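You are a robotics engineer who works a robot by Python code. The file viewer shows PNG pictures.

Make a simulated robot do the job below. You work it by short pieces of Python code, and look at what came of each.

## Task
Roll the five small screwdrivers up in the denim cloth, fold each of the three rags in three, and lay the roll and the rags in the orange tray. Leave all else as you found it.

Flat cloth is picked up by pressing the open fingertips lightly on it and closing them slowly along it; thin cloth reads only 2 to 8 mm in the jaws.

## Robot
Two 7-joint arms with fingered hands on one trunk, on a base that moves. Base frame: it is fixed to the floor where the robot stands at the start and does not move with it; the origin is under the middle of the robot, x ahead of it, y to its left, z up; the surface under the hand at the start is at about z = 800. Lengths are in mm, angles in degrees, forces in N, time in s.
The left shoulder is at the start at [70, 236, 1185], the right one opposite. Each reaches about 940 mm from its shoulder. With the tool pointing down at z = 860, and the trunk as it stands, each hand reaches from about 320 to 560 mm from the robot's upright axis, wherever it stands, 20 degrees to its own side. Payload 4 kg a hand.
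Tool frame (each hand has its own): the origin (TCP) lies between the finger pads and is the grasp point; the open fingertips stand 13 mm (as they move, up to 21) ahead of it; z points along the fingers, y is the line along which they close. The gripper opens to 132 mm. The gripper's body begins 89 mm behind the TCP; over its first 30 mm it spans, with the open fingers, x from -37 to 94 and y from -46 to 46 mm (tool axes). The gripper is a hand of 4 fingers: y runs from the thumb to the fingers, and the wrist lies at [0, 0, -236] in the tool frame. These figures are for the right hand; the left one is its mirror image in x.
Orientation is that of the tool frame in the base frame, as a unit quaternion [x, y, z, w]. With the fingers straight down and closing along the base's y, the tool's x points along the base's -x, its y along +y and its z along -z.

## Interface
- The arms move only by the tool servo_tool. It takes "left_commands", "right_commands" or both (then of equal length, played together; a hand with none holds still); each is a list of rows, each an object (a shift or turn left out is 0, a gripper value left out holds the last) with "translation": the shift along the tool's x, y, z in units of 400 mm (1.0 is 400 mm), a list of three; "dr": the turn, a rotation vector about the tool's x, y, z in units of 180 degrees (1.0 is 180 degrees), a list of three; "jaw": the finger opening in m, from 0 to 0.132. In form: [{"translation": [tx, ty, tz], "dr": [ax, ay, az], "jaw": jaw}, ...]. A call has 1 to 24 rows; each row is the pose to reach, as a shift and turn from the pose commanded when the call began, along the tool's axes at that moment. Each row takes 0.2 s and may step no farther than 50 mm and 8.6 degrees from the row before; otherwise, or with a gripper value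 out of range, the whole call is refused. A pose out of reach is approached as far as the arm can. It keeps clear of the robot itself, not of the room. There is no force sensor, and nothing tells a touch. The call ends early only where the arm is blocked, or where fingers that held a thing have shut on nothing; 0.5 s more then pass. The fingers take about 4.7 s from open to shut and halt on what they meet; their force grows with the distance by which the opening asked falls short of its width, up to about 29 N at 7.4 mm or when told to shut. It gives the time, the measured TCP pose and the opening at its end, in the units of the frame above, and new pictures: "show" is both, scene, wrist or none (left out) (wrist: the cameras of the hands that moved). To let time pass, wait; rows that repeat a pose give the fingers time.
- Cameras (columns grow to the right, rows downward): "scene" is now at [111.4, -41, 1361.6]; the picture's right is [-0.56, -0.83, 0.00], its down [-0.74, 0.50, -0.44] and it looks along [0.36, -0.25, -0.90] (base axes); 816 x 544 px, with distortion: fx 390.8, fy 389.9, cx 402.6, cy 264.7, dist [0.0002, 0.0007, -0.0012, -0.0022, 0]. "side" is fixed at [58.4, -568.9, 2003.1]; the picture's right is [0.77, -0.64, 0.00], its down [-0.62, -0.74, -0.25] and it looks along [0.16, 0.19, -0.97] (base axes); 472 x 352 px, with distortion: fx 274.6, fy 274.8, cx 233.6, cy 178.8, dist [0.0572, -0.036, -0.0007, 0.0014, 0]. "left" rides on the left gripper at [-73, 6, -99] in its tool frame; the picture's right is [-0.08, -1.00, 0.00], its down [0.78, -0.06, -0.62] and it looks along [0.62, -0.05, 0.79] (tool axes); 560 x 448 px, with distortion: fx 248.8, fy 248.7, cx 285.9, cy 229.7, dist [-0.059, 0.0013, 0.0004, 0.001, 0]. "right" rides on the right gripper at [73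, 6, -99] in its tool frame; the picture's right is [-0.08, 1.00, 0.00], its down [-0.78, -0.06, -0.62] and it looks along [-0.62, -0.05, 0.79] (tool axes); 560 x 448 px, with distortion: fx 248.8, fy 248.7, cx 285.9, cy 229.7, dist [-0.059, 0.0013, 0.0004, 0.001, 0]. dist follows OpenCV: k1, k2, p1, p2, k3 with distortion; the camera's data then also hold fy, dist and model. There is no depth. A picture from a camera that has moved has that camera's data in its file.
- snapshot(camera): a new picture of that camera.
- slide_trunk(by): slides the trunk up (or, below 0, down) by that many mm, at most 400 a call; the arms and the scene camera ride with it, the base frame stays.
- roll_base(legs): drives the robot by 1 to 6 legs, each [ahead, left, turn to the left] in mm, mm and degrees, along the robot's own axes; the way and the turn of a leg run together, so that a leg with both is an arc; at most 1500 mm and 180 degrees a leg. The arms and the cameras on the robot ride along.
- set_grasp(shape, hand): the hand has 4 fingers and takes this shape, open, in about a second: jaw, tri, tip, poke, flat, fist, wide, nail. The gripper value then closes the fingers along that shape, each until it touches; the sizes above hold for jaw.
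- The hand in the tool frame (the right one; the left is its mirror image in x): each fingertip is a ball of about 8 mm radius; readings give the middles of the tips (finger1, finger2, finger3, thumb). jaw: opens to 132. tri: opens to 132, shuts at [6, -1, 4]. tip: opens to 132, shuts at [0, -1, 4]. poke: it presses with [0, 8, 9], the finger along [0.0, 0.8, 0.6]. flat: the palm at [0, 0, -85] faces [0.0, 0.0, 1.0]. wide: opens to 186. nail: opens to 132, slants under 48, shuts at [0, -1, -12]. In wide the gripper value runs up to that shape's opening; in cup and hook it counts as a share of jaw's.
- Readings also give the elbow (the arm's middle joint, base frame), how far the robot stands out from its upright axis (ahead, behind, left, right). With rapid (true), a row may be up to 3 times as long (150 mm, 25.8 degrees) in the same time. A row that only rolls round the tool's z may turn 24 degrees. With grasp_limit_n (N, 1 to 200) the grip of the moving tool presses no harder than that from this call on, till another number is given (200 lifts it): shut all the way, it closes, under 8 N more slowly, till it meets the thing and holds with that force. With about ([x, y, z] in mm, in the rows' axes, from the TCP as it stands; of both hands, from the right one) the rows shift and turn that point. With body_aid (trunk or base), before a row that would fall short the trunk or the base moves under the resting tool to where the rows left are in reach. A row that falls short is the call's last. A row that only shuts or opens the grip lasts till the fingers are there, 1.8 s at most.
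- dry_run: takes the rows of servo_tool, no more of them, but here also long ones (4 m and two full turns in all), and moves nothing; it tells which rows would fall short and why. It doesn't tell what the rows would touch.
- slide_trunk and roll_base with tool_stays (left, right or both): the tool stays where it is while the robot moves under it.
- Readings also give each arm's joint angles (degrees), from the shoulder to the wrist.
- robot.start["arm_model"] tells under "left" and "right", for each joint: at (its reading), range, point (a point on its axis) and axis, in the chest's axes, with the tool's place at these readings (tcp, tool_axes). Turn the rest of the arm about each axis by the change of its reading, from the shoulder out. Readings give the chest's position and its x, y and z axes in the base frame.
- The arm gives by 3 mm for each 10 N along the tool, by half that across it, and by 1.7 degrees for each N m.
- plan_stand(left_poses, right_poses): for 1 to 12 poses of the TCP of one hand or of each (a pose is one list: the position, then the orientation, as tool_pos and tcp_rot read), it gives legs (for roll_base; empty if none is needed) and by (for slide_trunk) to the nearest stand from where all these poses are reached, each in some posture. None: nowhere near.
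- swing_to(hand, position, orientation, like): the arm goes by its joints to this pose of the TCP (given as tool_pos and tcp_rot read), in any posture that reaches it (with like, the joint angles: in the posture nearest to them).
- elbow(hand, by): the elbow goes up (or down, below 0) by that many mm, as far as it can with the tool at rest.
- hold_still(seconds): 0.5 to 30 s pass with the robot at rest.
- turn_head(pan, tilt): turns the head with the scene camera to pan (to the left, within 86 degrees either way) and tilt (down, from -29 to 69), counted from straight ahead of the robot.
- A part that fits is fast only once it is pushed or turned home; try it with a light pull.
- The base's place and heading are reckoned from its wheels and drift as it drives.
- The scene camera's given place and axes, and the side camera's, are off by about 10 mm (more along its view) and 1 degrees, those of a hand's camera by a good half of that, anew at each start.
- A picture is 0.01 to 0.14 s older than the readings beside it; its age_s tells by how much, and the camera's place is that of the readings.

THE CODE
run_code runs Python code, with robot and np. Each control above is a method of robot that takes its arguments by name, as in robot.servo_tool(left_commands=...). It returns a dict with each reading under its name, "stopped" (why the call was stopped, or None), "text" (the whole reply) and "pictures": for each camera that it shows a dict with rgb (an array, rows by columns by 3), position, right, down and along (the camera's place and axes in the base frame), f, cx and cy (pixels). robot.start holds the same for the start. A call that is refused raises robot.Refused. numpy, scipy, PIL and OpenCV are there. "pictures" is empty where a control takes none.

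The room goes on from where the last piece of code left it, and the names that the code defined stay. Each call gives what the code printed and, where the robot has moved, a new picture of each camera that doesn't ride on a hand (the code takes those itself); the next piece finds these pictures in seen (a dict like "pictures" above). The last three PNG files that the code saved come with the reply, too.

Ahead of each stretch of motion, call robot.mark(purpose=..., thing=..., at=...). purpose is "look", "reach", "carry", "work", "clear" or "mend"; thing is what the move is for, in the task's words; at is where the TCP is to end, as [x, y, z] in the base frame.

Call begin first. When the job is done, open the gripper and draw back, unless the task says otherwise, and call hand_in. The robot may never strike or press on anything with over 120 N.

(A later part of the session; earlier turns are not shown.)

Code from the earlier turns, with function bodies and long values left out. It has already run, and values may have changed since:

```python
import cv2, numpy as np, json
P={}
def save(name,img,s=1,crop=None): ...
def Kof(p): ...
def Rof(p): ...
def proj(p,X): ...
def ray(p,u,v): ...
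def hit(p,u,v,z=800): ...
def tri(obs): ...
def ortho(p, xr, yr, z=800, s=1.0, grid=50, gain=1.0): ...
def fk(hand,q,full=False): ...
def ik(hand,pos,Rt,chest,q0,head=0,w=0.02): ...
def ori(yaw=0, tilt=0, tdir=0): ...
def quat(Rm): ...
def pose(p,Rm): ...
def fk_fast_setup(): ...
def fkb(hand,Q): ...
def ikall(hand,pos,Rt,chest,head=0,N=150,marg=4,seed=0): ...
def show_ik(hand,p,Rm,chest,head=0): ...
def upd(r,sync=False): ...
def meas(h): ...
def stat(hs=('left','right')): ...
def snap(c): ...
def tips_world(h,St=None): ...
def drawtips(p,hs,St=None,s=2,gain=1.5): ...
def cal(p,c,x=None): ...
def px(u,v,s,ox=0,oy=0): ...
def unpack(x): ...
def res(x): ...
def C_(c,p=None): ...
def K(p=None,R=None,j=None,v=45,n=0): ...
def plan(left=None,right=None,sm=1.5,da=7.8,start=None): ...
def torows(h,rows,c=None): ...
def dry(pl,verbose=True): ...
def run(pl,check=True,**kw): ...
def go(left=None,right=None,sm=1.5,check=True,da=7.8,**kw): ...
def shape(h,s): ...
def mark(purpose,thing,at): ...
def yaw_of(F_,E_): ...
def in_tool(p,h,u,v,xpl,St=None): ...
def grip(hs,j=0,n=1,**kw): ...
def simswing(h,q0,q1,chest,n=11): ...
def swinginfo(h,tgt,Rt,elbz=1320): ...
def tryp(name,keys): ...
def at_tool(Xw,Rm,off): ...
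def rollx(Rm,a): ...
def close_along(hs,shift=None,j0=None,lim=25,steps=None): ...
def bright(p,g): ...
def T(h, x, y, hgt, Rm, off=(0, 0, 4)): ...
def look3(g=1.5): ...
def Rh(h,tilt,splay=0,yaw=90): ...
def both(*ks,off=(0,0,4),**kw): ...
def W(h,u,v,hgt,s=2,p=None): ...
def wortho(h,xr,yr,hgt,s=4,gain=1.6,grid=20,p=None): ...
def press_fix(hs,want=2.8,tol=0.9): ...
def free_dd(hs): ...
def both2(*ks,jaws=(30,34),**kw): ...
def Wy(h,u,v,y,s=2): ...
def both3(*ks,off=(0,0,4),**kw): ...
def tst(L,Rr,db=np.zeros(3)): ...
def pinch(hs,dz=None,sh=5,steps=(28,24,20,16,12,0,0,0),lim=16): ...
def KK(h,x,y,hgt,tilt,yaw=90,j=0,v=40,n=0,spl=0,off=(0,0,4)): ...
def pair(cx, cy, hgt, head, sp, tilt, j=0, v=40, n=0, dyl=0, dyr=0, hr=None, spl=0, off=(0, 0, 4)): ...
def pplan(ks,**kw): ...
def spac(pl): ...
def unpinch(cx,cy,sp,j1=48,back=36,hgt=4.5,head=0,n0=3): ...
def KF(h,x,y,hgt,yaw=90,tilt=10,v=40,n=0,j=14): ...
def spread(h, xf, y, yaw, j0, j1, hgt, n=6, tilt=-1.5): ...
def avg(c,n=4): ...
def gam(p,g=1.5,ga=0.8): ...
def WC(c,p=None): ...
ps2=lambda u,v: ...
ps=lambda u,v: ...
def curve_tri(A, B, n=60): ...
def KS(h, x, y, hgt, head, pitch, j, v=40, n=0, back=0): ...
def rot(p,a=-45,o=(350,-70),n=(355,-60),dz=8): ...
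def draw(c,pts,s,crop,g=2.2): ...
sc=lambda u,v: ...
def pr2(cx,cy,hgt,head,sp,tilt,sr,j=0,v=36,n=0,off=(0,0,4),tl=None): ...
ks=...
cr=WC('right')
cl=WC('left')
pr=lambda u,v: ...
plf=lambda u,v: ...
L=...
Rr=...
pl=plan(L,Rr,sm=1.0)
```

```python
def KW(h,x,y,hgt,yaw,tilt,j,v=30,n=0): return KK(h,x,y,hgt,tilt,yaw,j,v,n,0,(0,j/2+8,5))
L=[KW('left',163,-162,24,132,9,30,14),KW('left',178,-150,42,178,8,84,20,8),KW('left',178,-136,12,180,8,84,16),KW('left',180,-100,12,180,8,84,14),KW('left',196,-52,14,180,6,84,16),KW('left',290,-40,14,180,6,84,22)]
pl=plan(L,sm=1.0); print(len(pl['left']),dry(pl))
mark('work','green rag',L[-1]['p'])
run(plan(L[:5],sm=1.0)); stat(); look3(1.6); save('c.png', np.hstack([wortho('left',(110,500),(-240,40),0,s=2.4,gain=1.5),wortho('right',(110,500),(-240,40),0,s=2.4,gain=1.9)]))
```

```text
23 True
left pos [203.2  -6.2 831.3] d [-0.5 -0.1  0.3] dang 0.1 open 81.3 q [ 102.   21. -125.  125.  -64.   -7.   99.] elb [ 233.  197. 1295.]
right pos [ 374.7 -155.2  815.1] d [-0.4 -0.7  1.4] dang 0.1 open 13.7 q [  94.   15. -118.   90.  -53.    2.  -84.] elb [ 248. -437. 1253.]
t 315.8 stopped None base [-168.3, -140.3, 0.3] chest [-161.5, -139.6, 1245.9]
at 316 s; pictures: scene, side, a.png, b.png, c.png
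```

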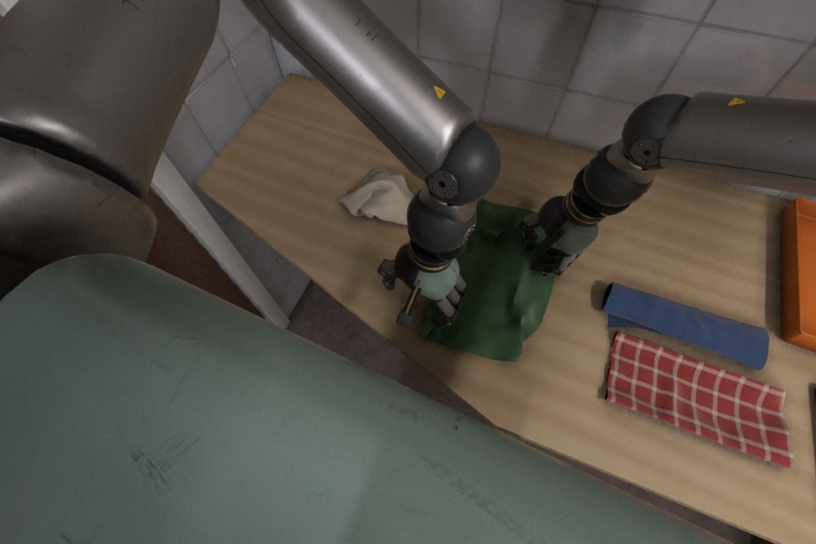

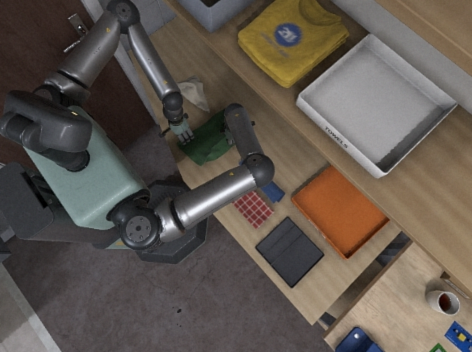

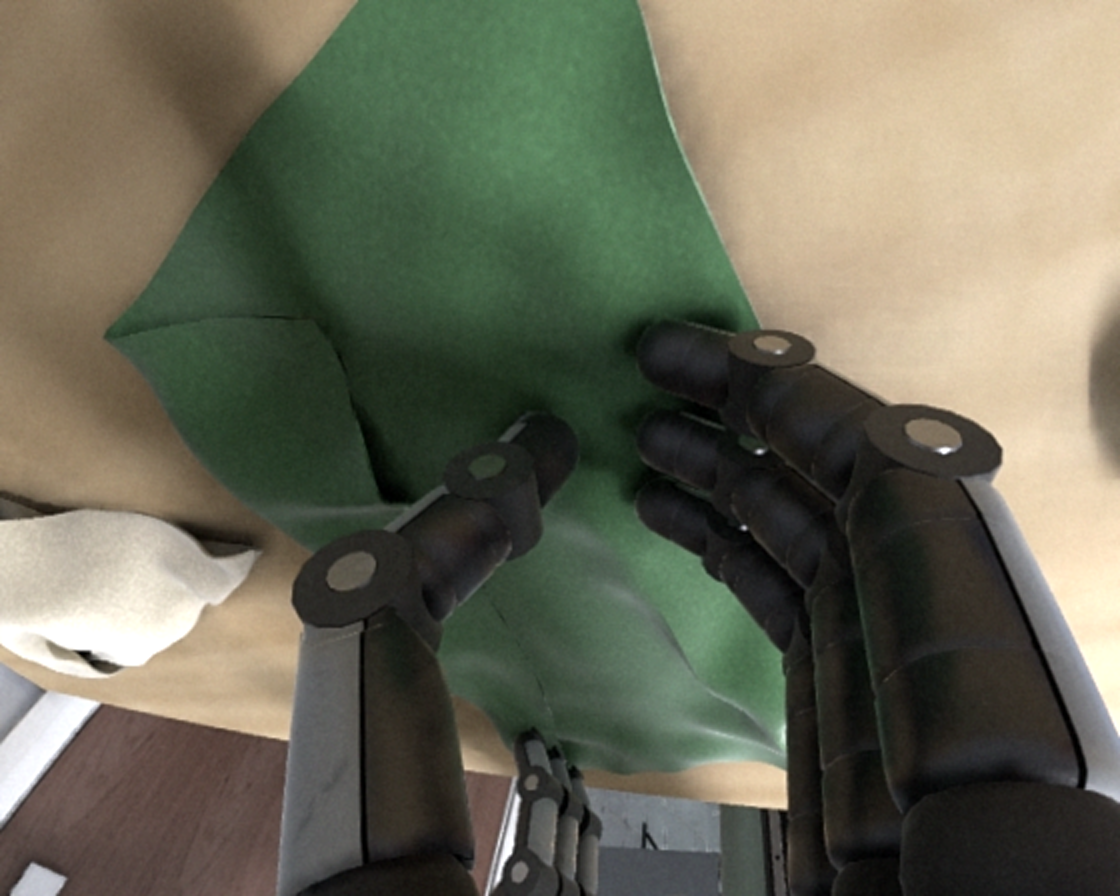

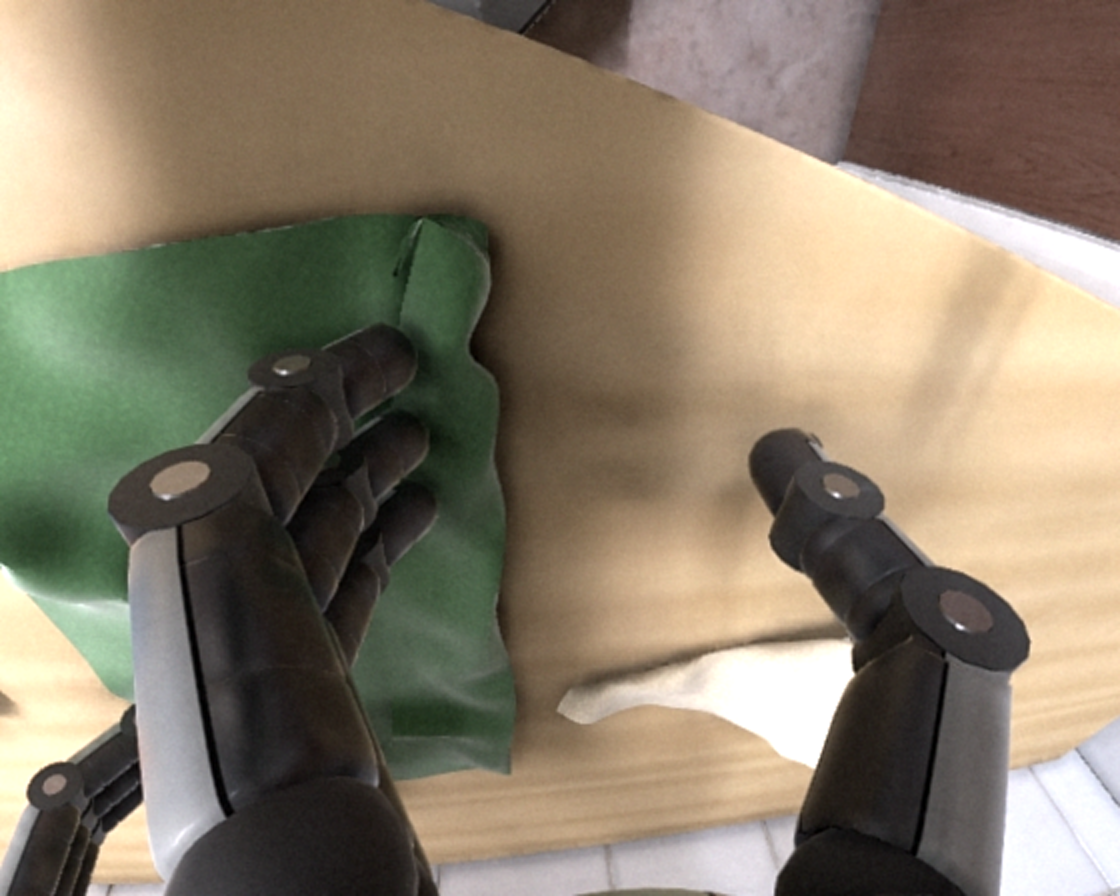

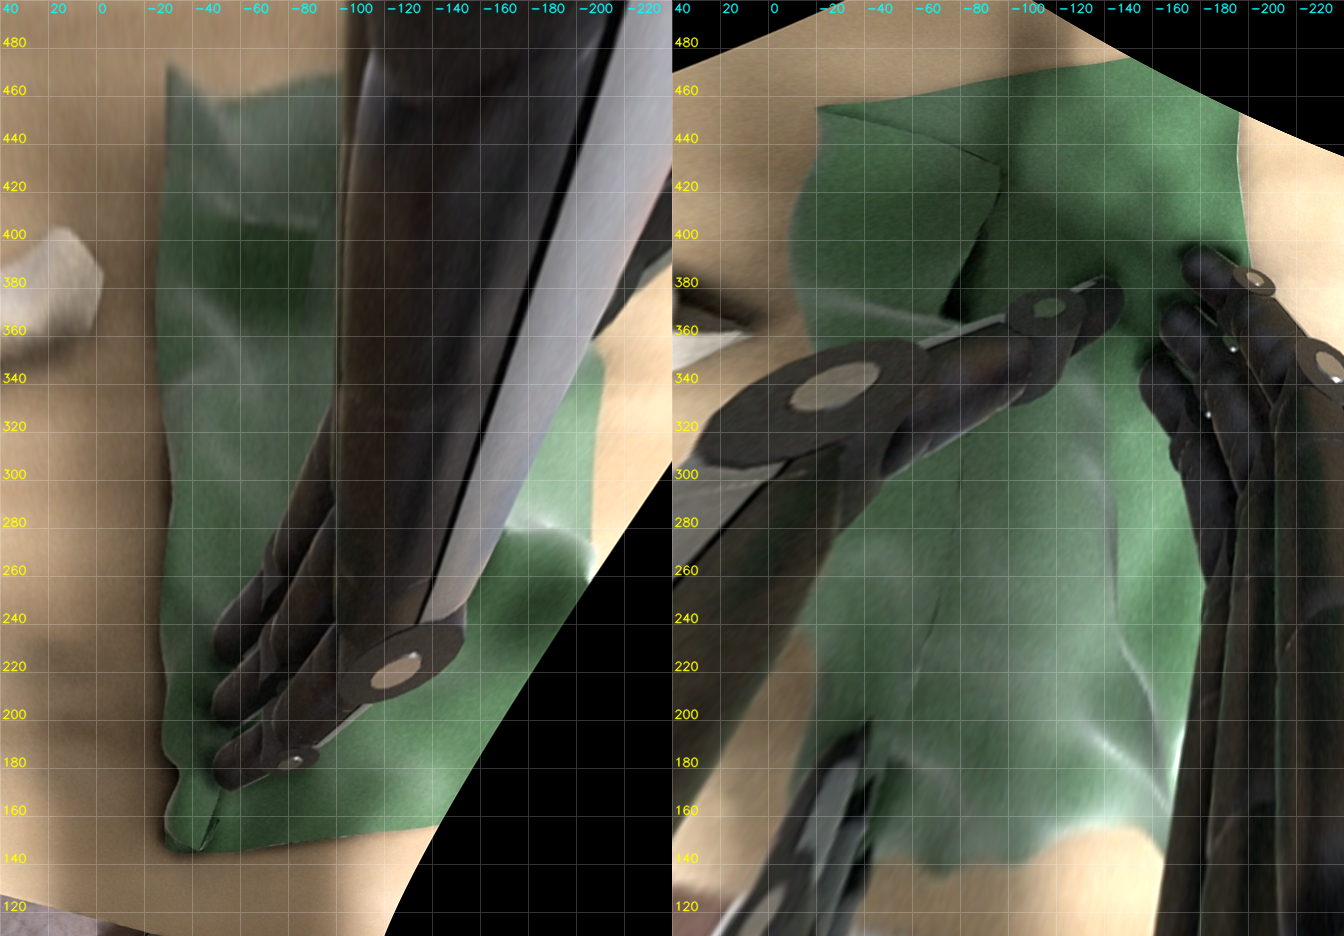

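```python
L=[KW('left',196,-40,12,180,6,84,10),KW('left',196,-18,10,180,6,84,10)]
Rr=[KF('right',372,-184,4.5,160,v=10),KF('right',375,-202,4.5,160,v=10)]
go(L,Rr,sm=1.0); stat(); look3(1.6); save('c.png', np.hstack([wortho('left',(110,500),(-260,20),0,s=2.4,gain=1.5),wortho('right',(110,500),(-260,20),0,s=2.4,gain=1.9)]))
```

```text
left pos [203.2  28.5 827.5] d [-0.5  0.6  0.5] dang 0.1 open 81.3 q [ 100.   28. -125.  127.  -66.  -10.   94.] elb [ 219.  238. 1283.]
right pos [ 380.3 -185.   815.3] d [ 0.2 -0.5  2.1] dang 0.1 open 12.2 q [  94.   19. -119.   91.  -52.    3.  -87.] elb [ 243. -460. 1255.]
t 317.3 stopped None base [-168.3, -140.3, 0.3] chest [-161.9, -139.6, 1245.5]
at 317 s; pictures: scene, side, a.png, b.png, c.png
```

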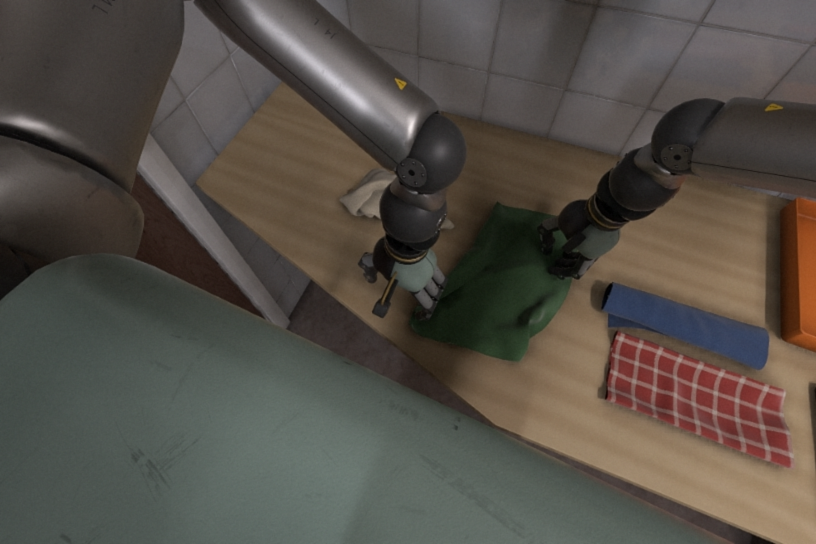

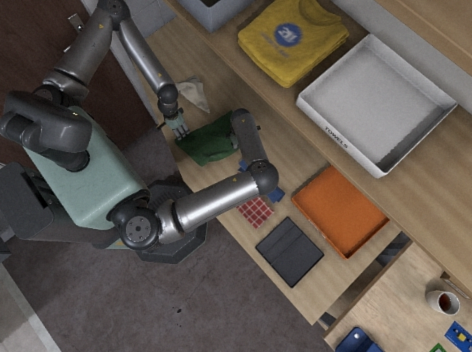

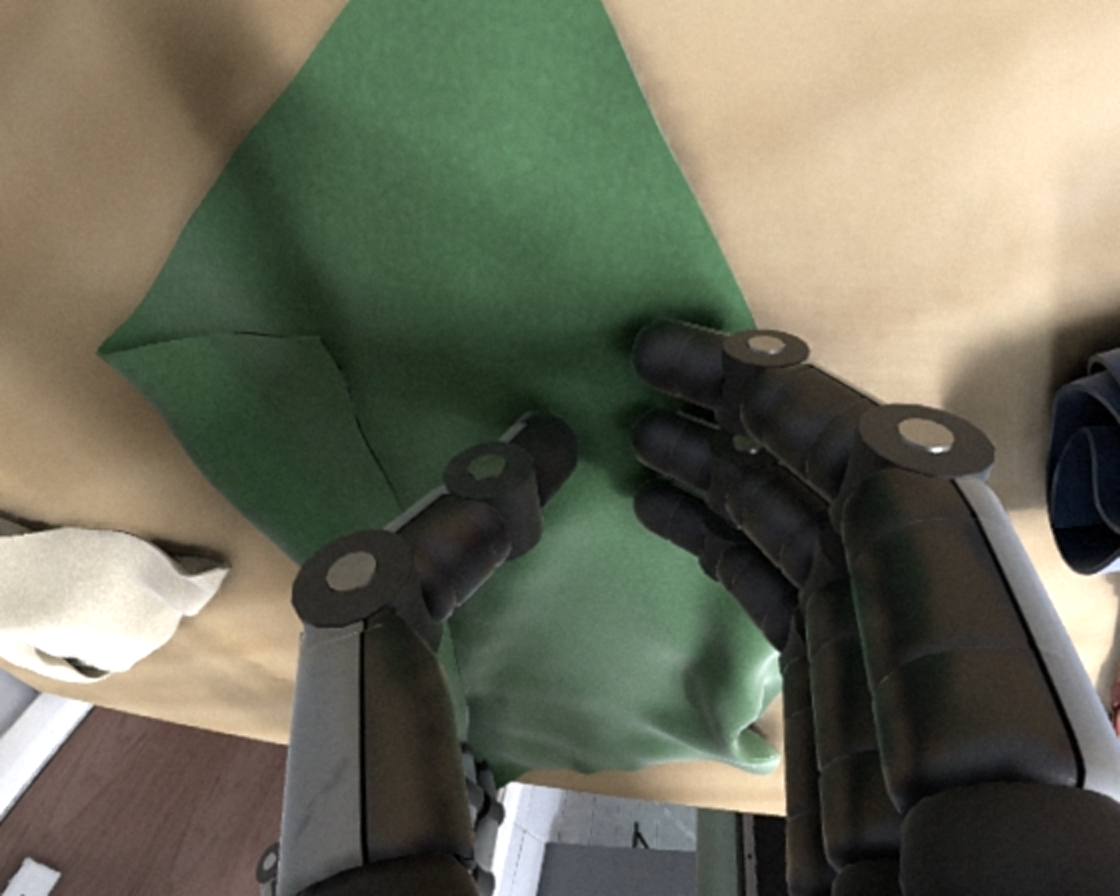

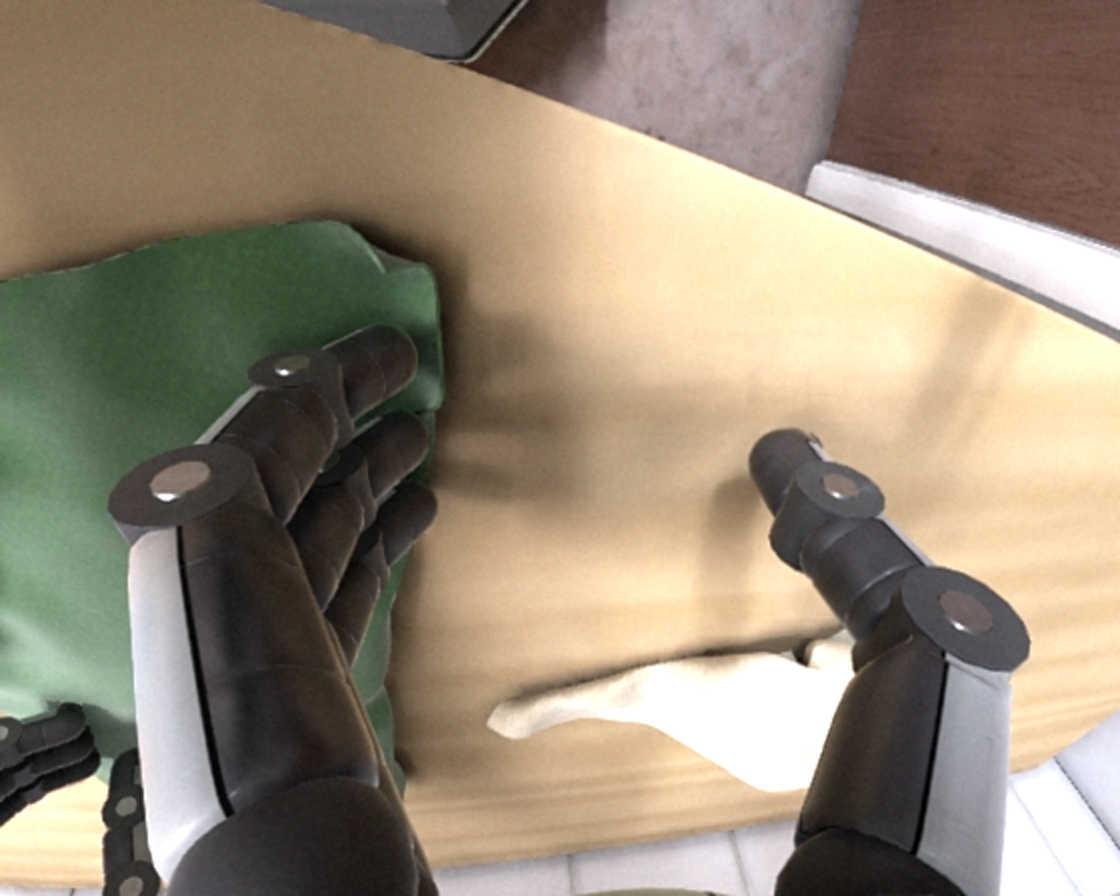

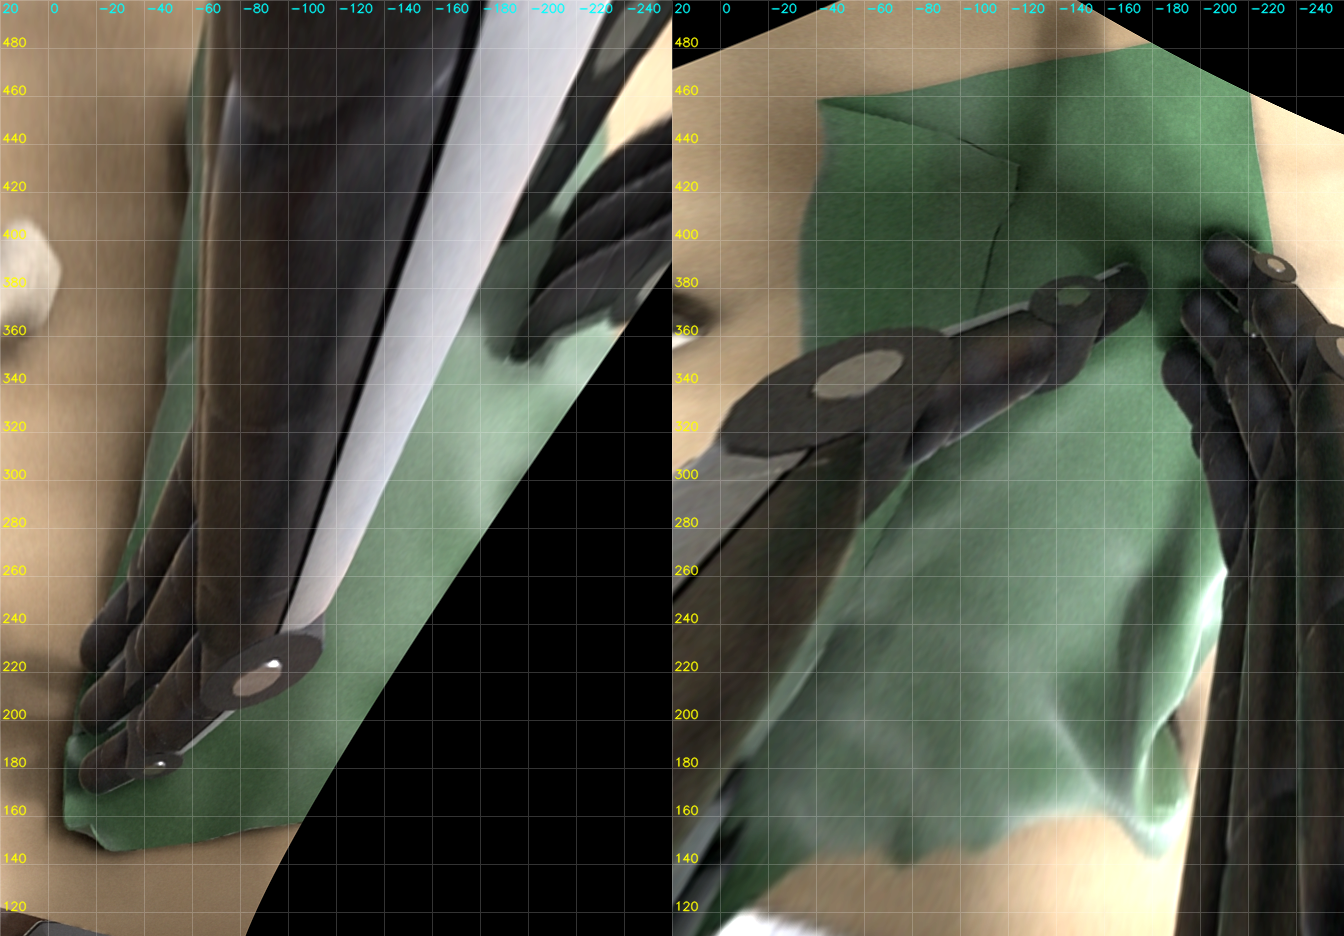

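```python
Rr=[KF('right',380,-198,26,162,8,v=20),KW('right',424,-145,26,178,0,14,30),KW('right',425,-145,4.2,178,-1,14,9),KW('right',425,-145,4.2,178,-1,14,9,0.5)]
js=np.linspace(14,132,21)[1:]
for i,j in enumerate(js): Rr.append(KW('right',425+6*(i+1)/20,-145-18*(i+1)/20,4.2,178,0,j,30,1))
mark('work','green rag',Rr[-1]['p'])
try:
    go(right=Rr[:4],sm=1.0); stat(['right']); snap('right'); save('c.png',gam(P['right'],1.8),2)
except RuntimeError as e: print(e)
```

```text
right pos [ 426.2 -126.1  812.8] d [0.7 0.3 2.9] dang 0.1 open 13.7 q [  94.   -5. -126.   62.  -60.   19. -106.] elb [ 249. -317. 1252.]
t 319.4 stopped None base [-168.3, -140.3, 0.4] chest [-161.7, -138.9, 1245.3]
at 319 s; pictures: scene, side, c.png
```

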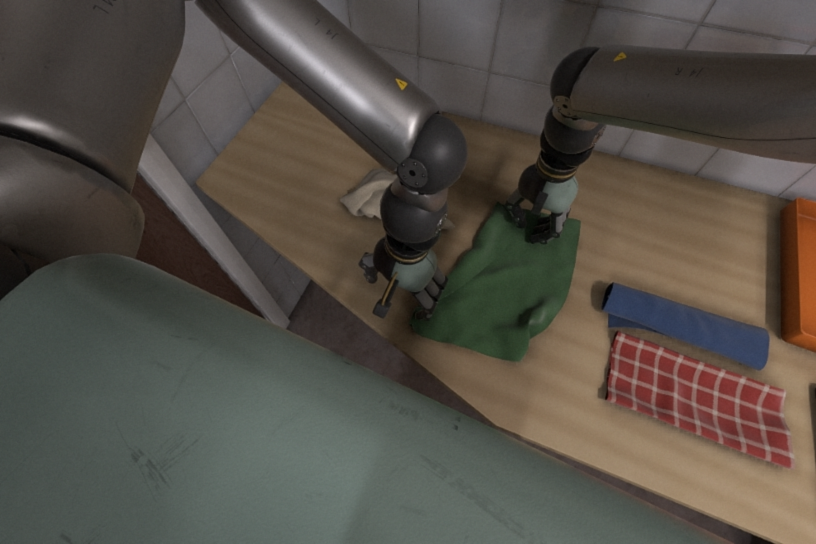

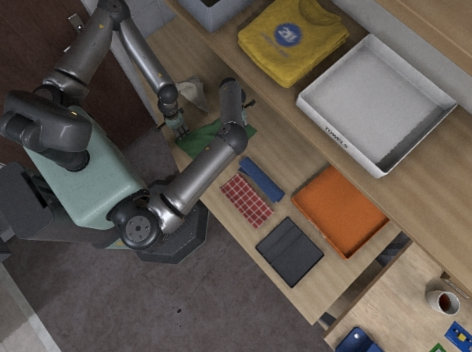

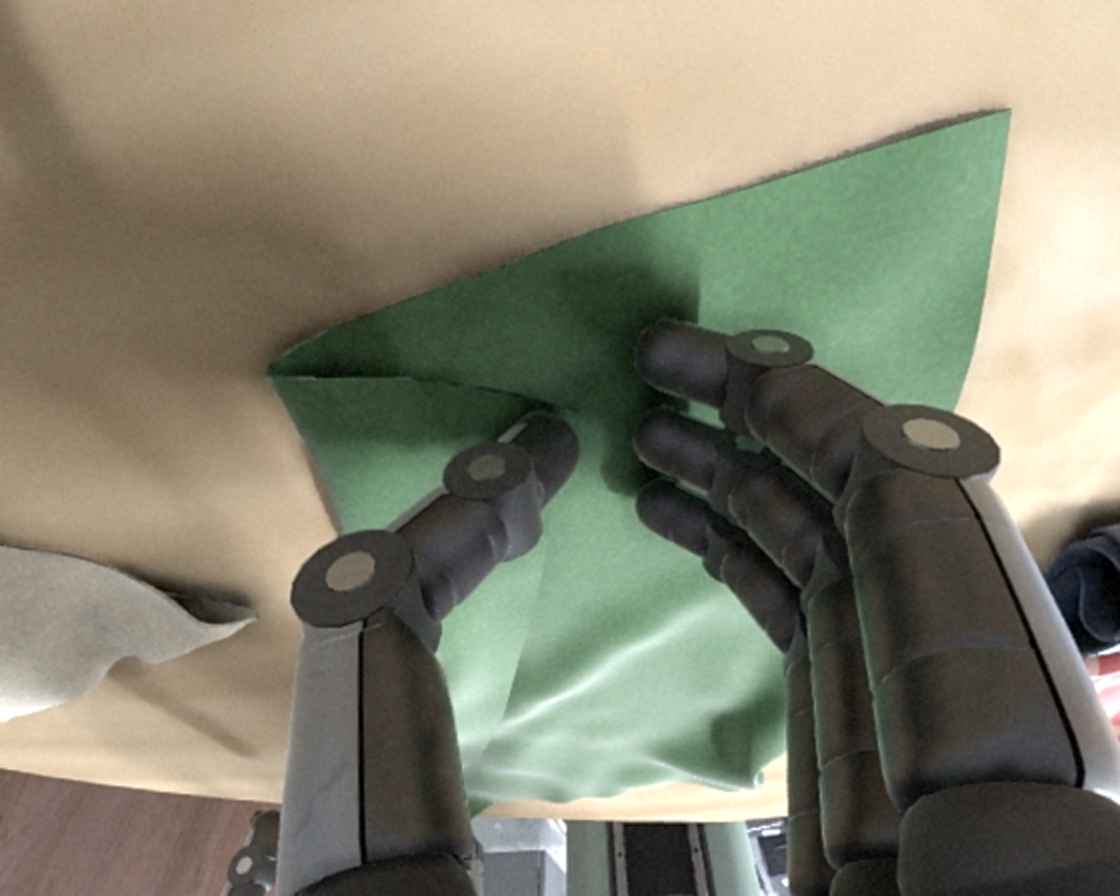

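```python
import inspect
print(stat() if callable(stat) else stat)
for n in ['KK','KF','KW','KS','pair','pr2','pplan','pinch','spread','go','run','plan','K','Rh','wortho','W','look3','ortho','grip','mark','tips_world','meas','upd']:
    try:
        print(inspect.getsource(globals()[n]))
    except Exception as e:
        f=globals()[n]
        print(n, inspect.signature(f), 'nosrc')
print(len(Rr))
for k in Rr: print(k)
```

```text
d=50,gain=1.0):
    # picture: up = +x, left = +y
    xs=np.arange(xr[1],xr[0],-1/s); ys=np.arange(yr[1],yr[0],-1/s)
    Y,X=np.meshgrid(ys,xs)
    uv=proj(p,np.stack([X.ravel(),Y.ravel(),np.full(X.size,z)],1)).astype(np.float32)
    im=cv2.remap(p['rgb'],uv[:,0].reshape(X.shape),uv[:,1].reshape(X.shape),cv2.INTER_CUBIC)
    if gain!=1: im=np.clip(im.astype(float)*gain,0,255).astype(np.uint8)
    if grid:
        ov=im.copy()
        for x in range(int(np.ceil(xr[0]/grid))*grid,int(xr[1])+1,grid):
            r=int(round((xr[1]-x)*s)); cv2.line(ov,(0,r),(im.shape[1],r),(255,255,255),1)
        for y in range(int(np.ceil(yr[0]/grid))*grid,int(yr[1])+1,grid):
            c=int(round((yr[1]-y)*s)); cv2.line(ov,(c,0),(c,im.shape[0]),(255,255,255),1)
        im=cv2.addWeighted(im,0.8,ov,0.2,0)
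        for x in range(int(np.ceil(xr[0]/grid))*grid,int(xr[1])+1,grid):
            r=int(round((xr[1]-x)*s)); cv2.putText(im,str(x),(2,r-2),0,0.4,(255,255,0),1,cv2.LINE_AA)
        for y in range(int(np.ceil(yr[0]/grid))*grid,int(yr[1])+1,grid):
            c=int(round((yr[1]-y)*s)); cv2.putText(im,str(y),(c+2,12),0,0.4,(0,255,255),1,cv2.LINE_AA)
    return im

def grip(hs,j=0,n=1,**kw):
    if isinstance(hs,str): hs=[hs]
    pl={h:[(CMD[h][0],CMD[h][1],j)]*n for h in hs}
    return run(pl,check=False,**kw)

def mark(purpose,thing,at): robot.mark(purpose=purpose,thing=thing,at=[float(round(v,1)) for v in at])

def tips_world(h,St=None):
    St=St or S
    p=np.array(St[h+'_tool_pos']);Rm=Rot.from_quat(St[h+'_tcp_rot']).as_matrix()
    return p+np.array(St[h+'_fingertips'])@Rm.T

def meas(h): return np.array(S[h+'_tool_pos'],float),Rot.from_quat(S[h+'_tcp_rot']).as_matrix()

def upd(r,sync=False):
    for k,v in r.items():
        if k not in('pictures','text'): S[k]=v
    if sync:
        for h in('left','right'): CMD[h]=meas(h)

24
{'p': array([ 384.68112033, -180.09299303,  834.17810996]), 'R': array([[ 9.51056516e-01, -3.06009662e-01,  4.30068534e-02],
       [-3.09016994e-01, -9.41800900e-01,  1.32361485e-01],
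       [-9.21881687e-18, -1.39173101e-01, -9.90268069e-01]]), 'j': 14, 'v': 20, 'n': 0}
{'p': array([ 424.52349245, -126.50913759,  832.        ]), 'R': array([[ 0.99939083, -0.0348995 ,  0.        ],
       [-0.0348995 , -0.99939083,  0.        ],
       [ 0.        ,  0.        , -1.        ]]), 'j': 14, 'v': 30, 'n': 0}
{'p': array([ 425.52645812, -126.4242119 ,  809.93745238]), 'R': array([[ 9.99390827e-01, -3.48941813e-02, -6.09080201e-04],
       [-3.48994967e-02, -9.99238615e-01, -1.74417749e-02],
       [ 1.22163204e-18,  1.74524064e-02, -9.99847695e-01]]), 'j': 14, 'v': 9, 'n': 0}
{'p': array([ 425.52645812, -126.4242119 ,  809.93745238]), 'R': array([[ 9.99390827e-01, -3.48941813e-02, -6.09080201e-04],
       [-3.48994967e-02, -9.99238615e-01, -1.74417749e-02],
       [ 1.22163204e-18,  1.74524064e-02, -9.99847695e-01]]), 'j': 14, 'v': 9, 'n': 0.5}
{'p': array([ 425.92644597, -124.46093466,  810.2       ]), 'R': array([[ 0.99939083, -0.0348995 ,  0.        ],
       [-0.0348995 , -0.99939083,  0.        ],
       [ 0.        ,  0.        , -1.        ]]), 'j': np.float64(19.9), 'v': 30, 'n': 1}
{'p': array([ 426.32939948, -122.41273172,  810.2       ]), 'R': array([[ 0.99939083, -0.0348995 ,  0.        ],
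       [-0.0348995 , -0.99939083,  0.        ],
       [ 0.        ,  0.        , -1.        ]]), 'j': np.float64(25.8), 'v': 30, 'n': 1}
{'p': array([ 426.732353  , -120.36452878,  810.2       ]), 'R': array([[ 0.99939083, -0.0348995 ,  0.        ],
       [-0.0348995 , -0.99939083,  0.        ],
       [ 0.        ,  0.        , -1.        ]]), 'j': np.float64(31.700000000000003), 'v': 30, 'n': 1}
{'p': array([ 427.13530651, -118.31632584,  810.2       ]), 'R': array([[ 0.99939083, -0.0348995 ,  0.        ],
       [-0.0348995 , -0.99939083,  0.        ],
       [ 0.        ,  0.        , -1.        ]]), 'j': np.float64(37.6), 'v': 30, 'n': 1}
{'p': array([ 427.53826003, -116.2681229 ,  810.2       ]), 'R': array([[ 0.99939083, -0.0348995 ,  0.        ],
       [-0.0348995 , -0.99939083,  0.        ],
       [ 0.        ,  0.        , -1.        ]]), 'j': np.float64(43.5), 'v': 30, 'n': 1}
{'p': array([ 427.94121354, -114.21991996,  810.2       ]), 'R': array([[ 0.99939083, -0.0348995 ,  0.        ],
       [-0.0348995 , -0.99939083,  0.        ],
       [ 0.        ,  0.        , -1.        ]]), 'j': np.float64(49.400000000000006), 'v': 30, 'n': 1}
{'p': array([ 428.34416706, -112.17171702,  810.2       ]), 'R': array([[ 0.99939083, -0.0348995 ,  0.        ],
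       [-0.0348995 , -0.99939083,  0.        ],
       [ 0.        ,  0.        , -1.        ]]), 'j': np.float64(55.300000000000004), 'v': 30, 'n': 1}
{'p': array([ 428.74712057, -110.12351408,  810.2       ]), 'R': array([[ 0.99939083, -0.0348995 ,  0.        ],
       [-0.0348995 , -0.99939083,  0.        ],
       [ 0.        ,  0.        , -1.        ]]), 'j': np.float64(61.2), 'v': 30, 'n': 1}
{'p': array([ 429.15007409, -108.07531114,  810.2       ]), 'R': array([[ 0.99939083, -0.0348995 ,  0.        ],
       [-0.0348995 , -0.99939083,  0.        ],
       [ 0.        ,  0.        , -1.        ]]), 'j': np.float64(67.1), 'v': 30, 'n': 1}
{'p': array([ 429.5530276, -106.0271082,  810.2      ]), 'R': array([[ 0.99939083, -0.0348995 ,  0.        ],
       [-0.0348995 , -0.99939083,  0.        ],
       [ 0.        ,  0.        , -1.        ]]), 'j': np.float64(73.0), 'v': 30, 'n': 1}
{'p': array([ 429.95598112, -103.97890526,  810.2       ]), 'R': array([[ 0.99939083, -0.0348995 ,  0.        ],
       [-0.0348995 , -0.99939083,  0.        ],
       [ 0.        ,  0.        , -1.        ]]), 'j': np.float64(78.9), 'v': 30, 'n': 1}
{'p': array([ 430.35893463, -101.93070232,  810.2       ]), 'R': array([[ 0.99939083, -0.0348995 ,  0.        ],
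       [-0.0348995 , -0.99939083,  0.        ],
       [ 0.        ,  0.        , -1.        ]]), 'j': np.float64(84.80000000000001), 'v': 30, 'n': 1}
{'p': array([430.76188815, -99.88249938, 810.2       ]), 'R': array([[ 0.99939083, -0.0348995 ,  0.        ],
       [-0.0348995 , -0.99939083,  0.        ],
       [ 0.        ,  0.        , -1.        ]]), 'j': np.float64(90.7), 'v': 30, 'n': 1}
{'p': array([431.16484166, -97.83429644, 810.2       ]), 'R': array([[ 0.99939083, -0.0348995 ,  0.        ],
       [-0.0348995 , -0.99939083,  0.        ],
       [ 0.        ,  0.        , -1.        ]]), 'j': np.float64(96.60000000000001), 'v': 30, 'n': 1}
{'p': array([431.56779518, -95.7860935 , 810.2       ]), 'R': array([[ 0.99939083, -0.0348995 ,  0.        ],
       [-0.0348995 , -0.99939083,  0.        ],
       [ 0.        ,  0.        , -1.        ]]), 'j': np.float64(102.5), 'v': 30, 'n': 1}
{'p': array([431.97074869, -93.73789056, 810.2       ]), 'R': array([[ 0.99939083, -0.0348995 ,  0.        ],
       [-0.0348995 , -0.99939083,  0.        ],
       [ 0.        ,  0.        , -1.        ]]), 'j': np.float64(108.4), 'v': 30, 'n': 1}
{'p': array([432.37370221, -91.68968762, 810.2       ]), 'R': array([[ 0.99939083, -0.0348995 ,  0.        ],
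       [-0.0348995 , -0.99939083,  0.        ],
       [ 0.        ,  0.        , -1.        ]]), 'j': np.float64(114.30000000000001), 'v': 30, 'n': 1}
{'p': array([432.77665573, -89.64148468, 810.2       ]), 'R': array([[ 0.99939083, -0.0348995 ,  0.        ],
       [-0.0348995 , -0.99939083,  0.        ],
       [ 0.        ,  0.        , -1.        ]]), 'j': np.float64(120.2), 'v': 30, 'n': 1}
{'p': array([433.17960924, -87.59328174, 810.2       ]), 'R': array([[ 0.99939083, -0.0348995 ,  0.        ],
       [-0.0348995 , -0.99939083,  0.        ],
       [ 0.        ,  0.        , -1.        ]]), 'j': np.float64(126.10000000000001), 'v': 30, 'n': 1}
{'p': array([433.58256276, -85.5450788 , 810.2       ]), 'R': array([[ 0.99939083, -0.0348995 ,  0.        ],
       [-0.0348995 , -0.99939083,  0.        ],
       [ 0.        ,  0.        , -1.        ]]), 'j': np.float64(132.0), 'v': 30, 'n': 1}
at 319 s; pictures: none, as the robot has not moved
```

```python
print(stat() if callable(stat) else stat)
```

```text
left pos [203.4  28.2 827.4] d [-0.3  0.3  0.4] dang 0.1 open 81.3 q [ 100.   28. -125.  127.  -66.  -10.   94.] elb [ 220.  237. 1283.]
right pos [ 426.2 -126.1  812.8] d [0.7 0.3 2.9] dang 0.1 open 13.7 q [  94.   -5. -126.   62.  -60.   19. -106.] elb [ 249. -317. 1252.]
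t 319.4 stopped None base [-168.3, -140.3, 0.4] chest [-161.7, -138.9, 1245.3]
None
at 319 s; pictures: none, as the robot has not moved
```

```python
look3(0.6)
```

```text
at 319 s; pictures: a.png, b.png
```

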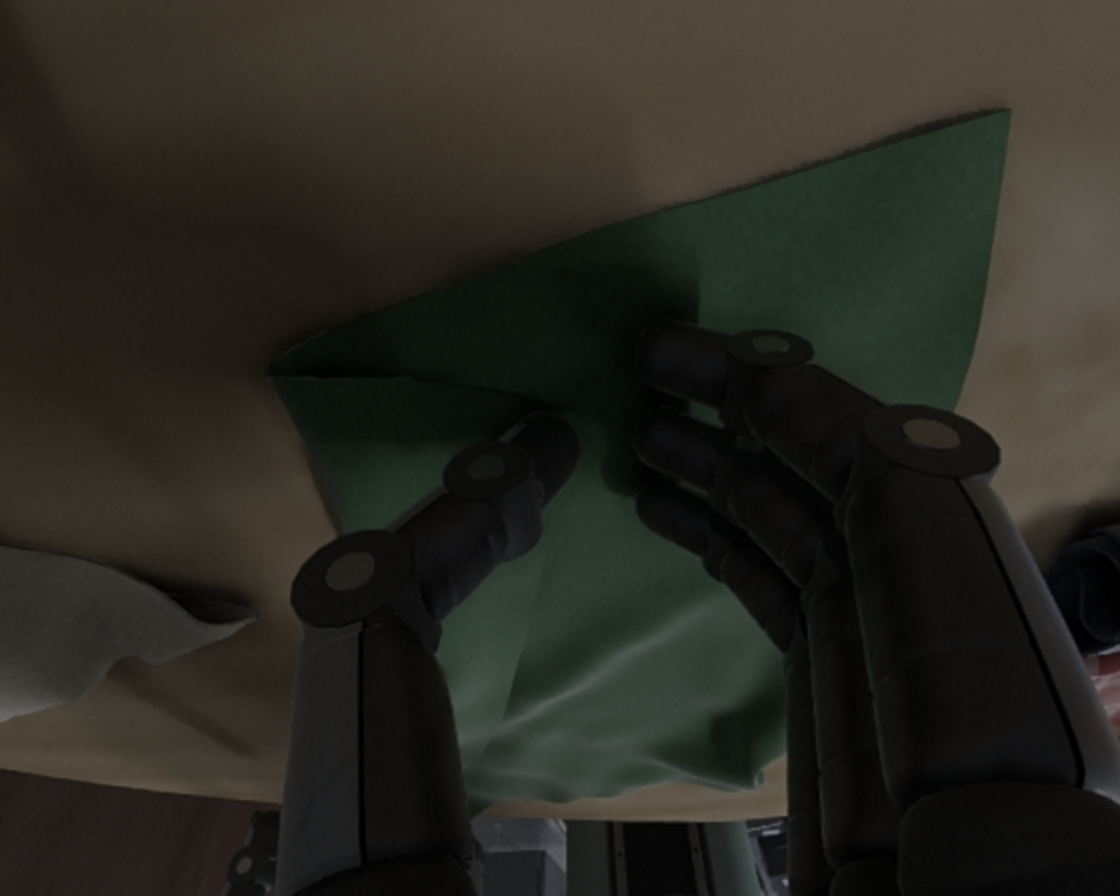

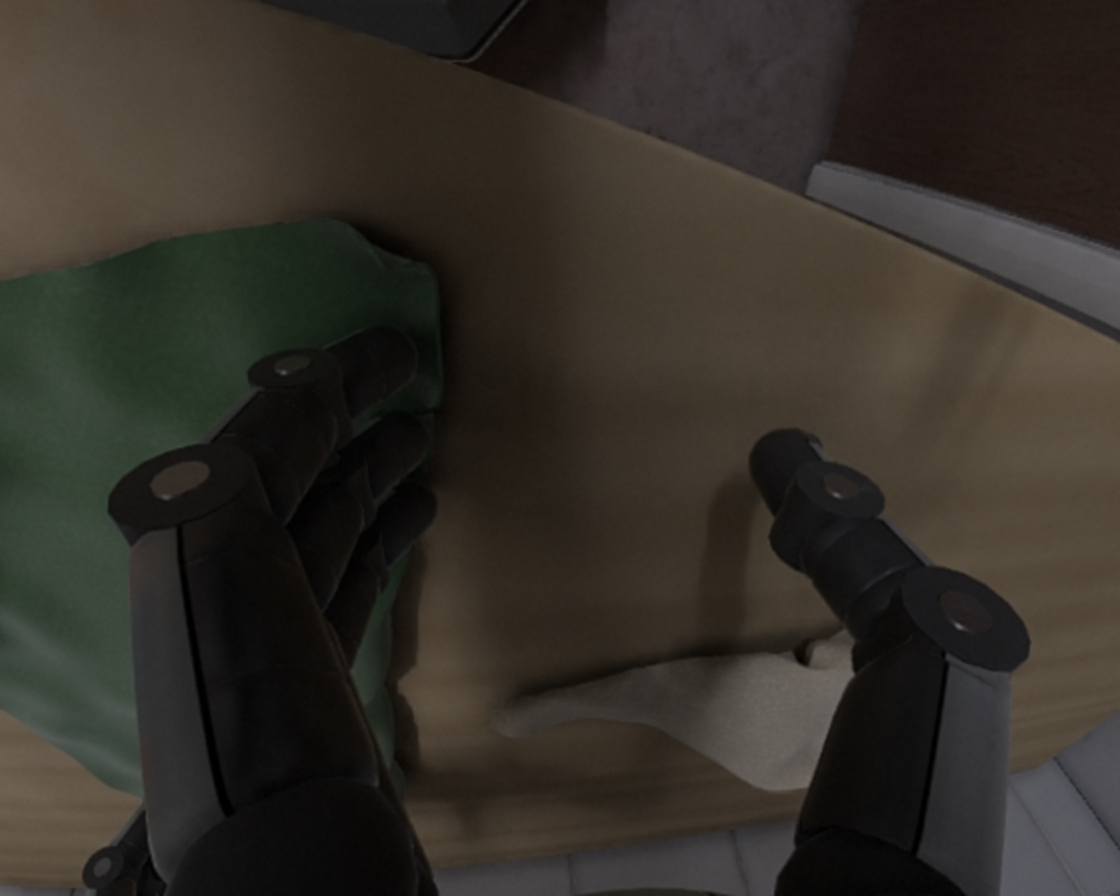

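```python
mark('work','green rag: roll the hem out',[430,-100,810])
try:
    go(right=Rr[4:16],sm=0.7)
except RuntimeError as e: print(e)
stat(); look3(2.2)
```

```text
left pos [203.2  28.1 827.5] d [-0.5  0.2  0.5] dang 0.2 open 81.3 q [ 100.   28. -125.  127.  -66.  -10.   94.] elb [ 220.  237. 1283.]
right pos [ 430.8 -102.2  812.6] d [ 0.4 -0.3  2.4] dang 0.4 open 87.0 q [  93.   -9. -126.   57.  -60.   22. -107.] elb [ 244. -294. 1245.]
t 322.5 stopped None base [-168.3, -140.3, 0.3] chest [-161.9, -138.9, 1245.2]
at 323 s; pictures: scene, side, a.png, b.png
```

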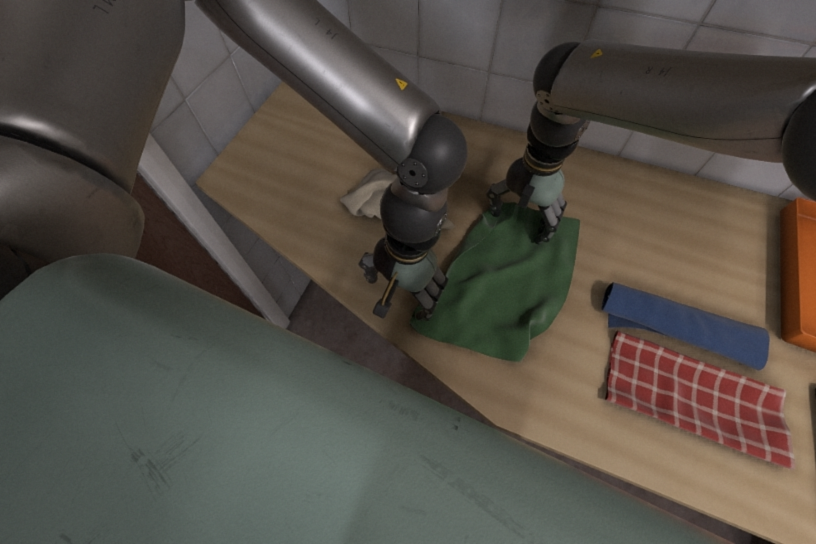

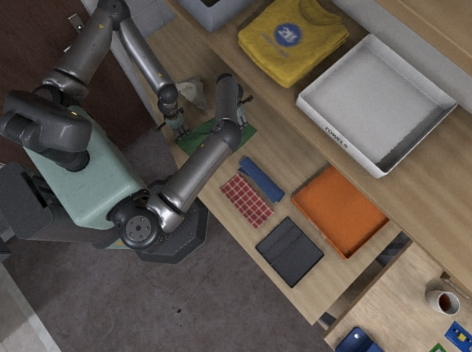

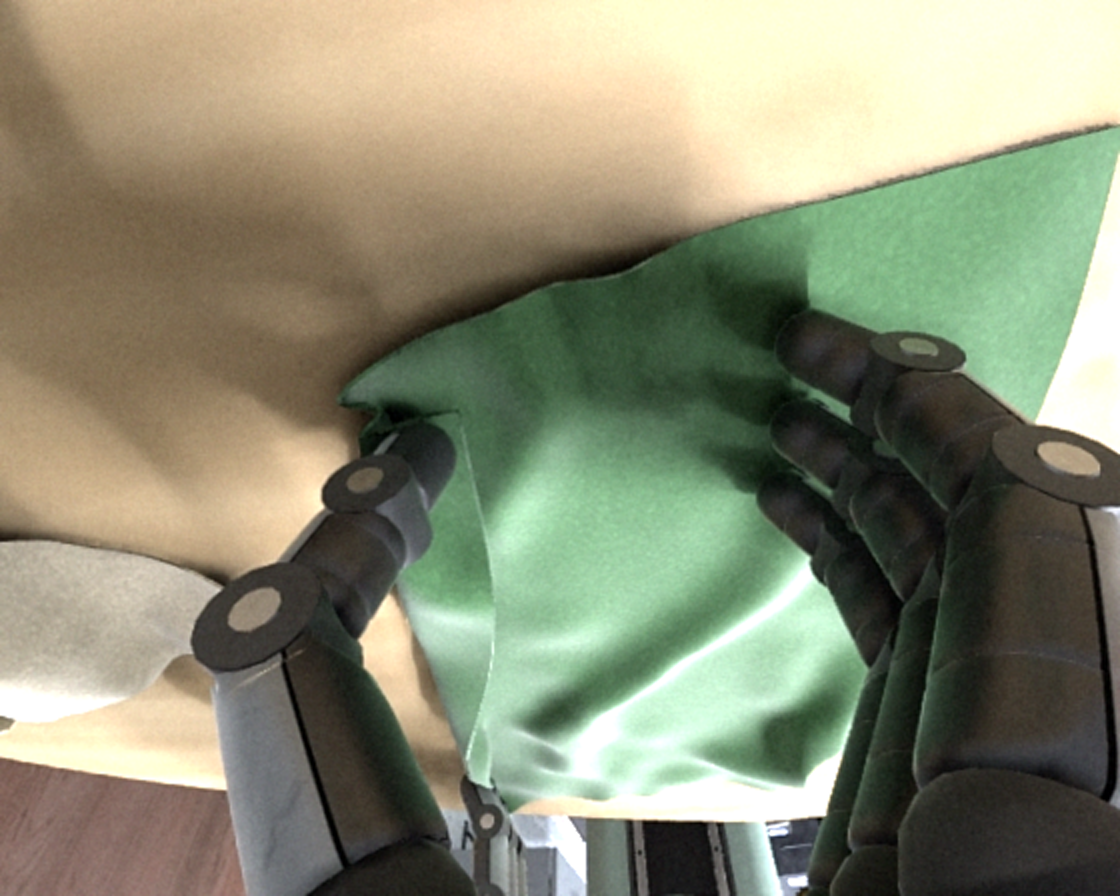

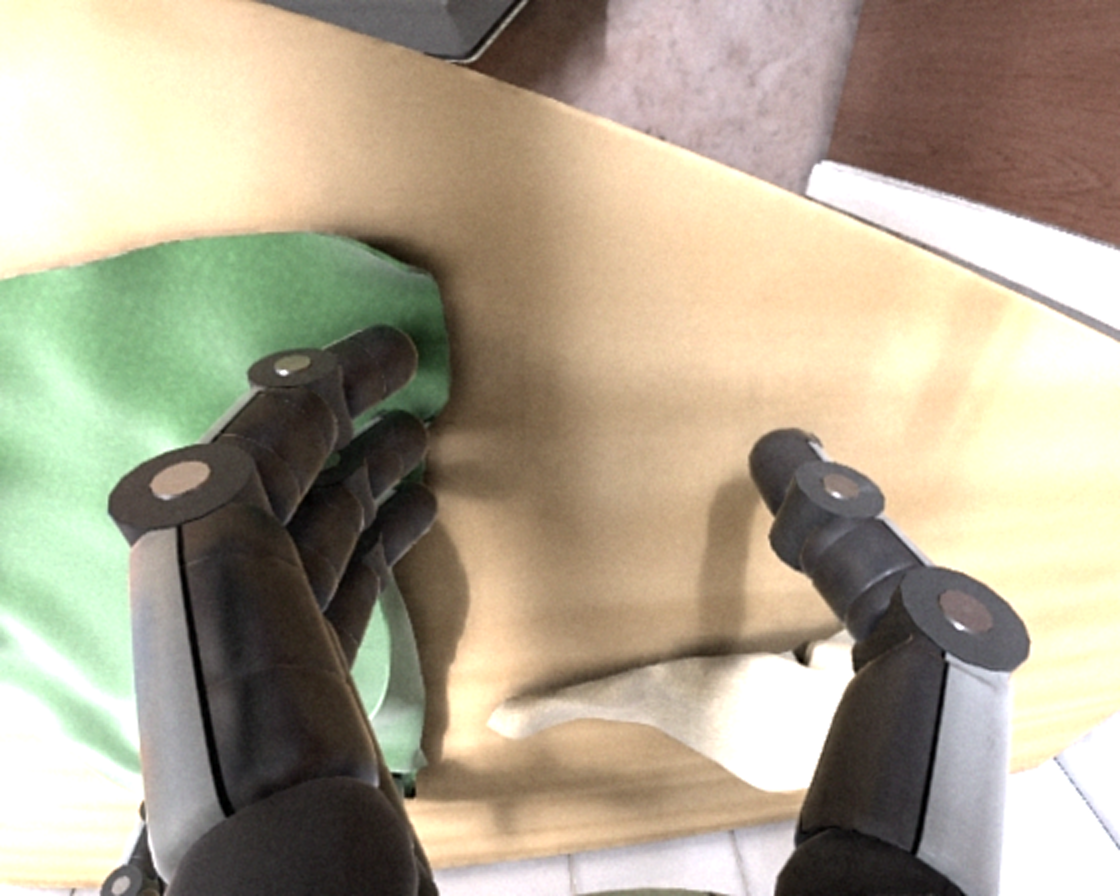

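```python
try:
    go(right=Rr[16:],sm=0.7)
except RuntimeError as e: print(e)
stat(); look3(1.8)
save('c.png',wortho('right',(300,520),(-240,40),3,s=3.5,gain=1.8))
```

```text
left pos [203.6  28.3 827.4] d [-0.1  0.4  0.4] dang 0.1 open 81.3 q [ 100.   28. -125.  127.  -66.  -10.   94.] elb [ 220.  236. 1284.]
right pos [433.7 -85.2 811.8] d [0.1 0.3 1.6] dang 0.3 open 126.9 q [  91.  -12. -125.   51.  -62.   22. -109.] elb [ 239. -276. 1234.]
t 325.6 stopped None base [-168.3, -140.3, 0.3] chest [-161.4, -138.6, 1246.5]
at 326 s; pictures: scene, side, a.png, b.png, c.png
```

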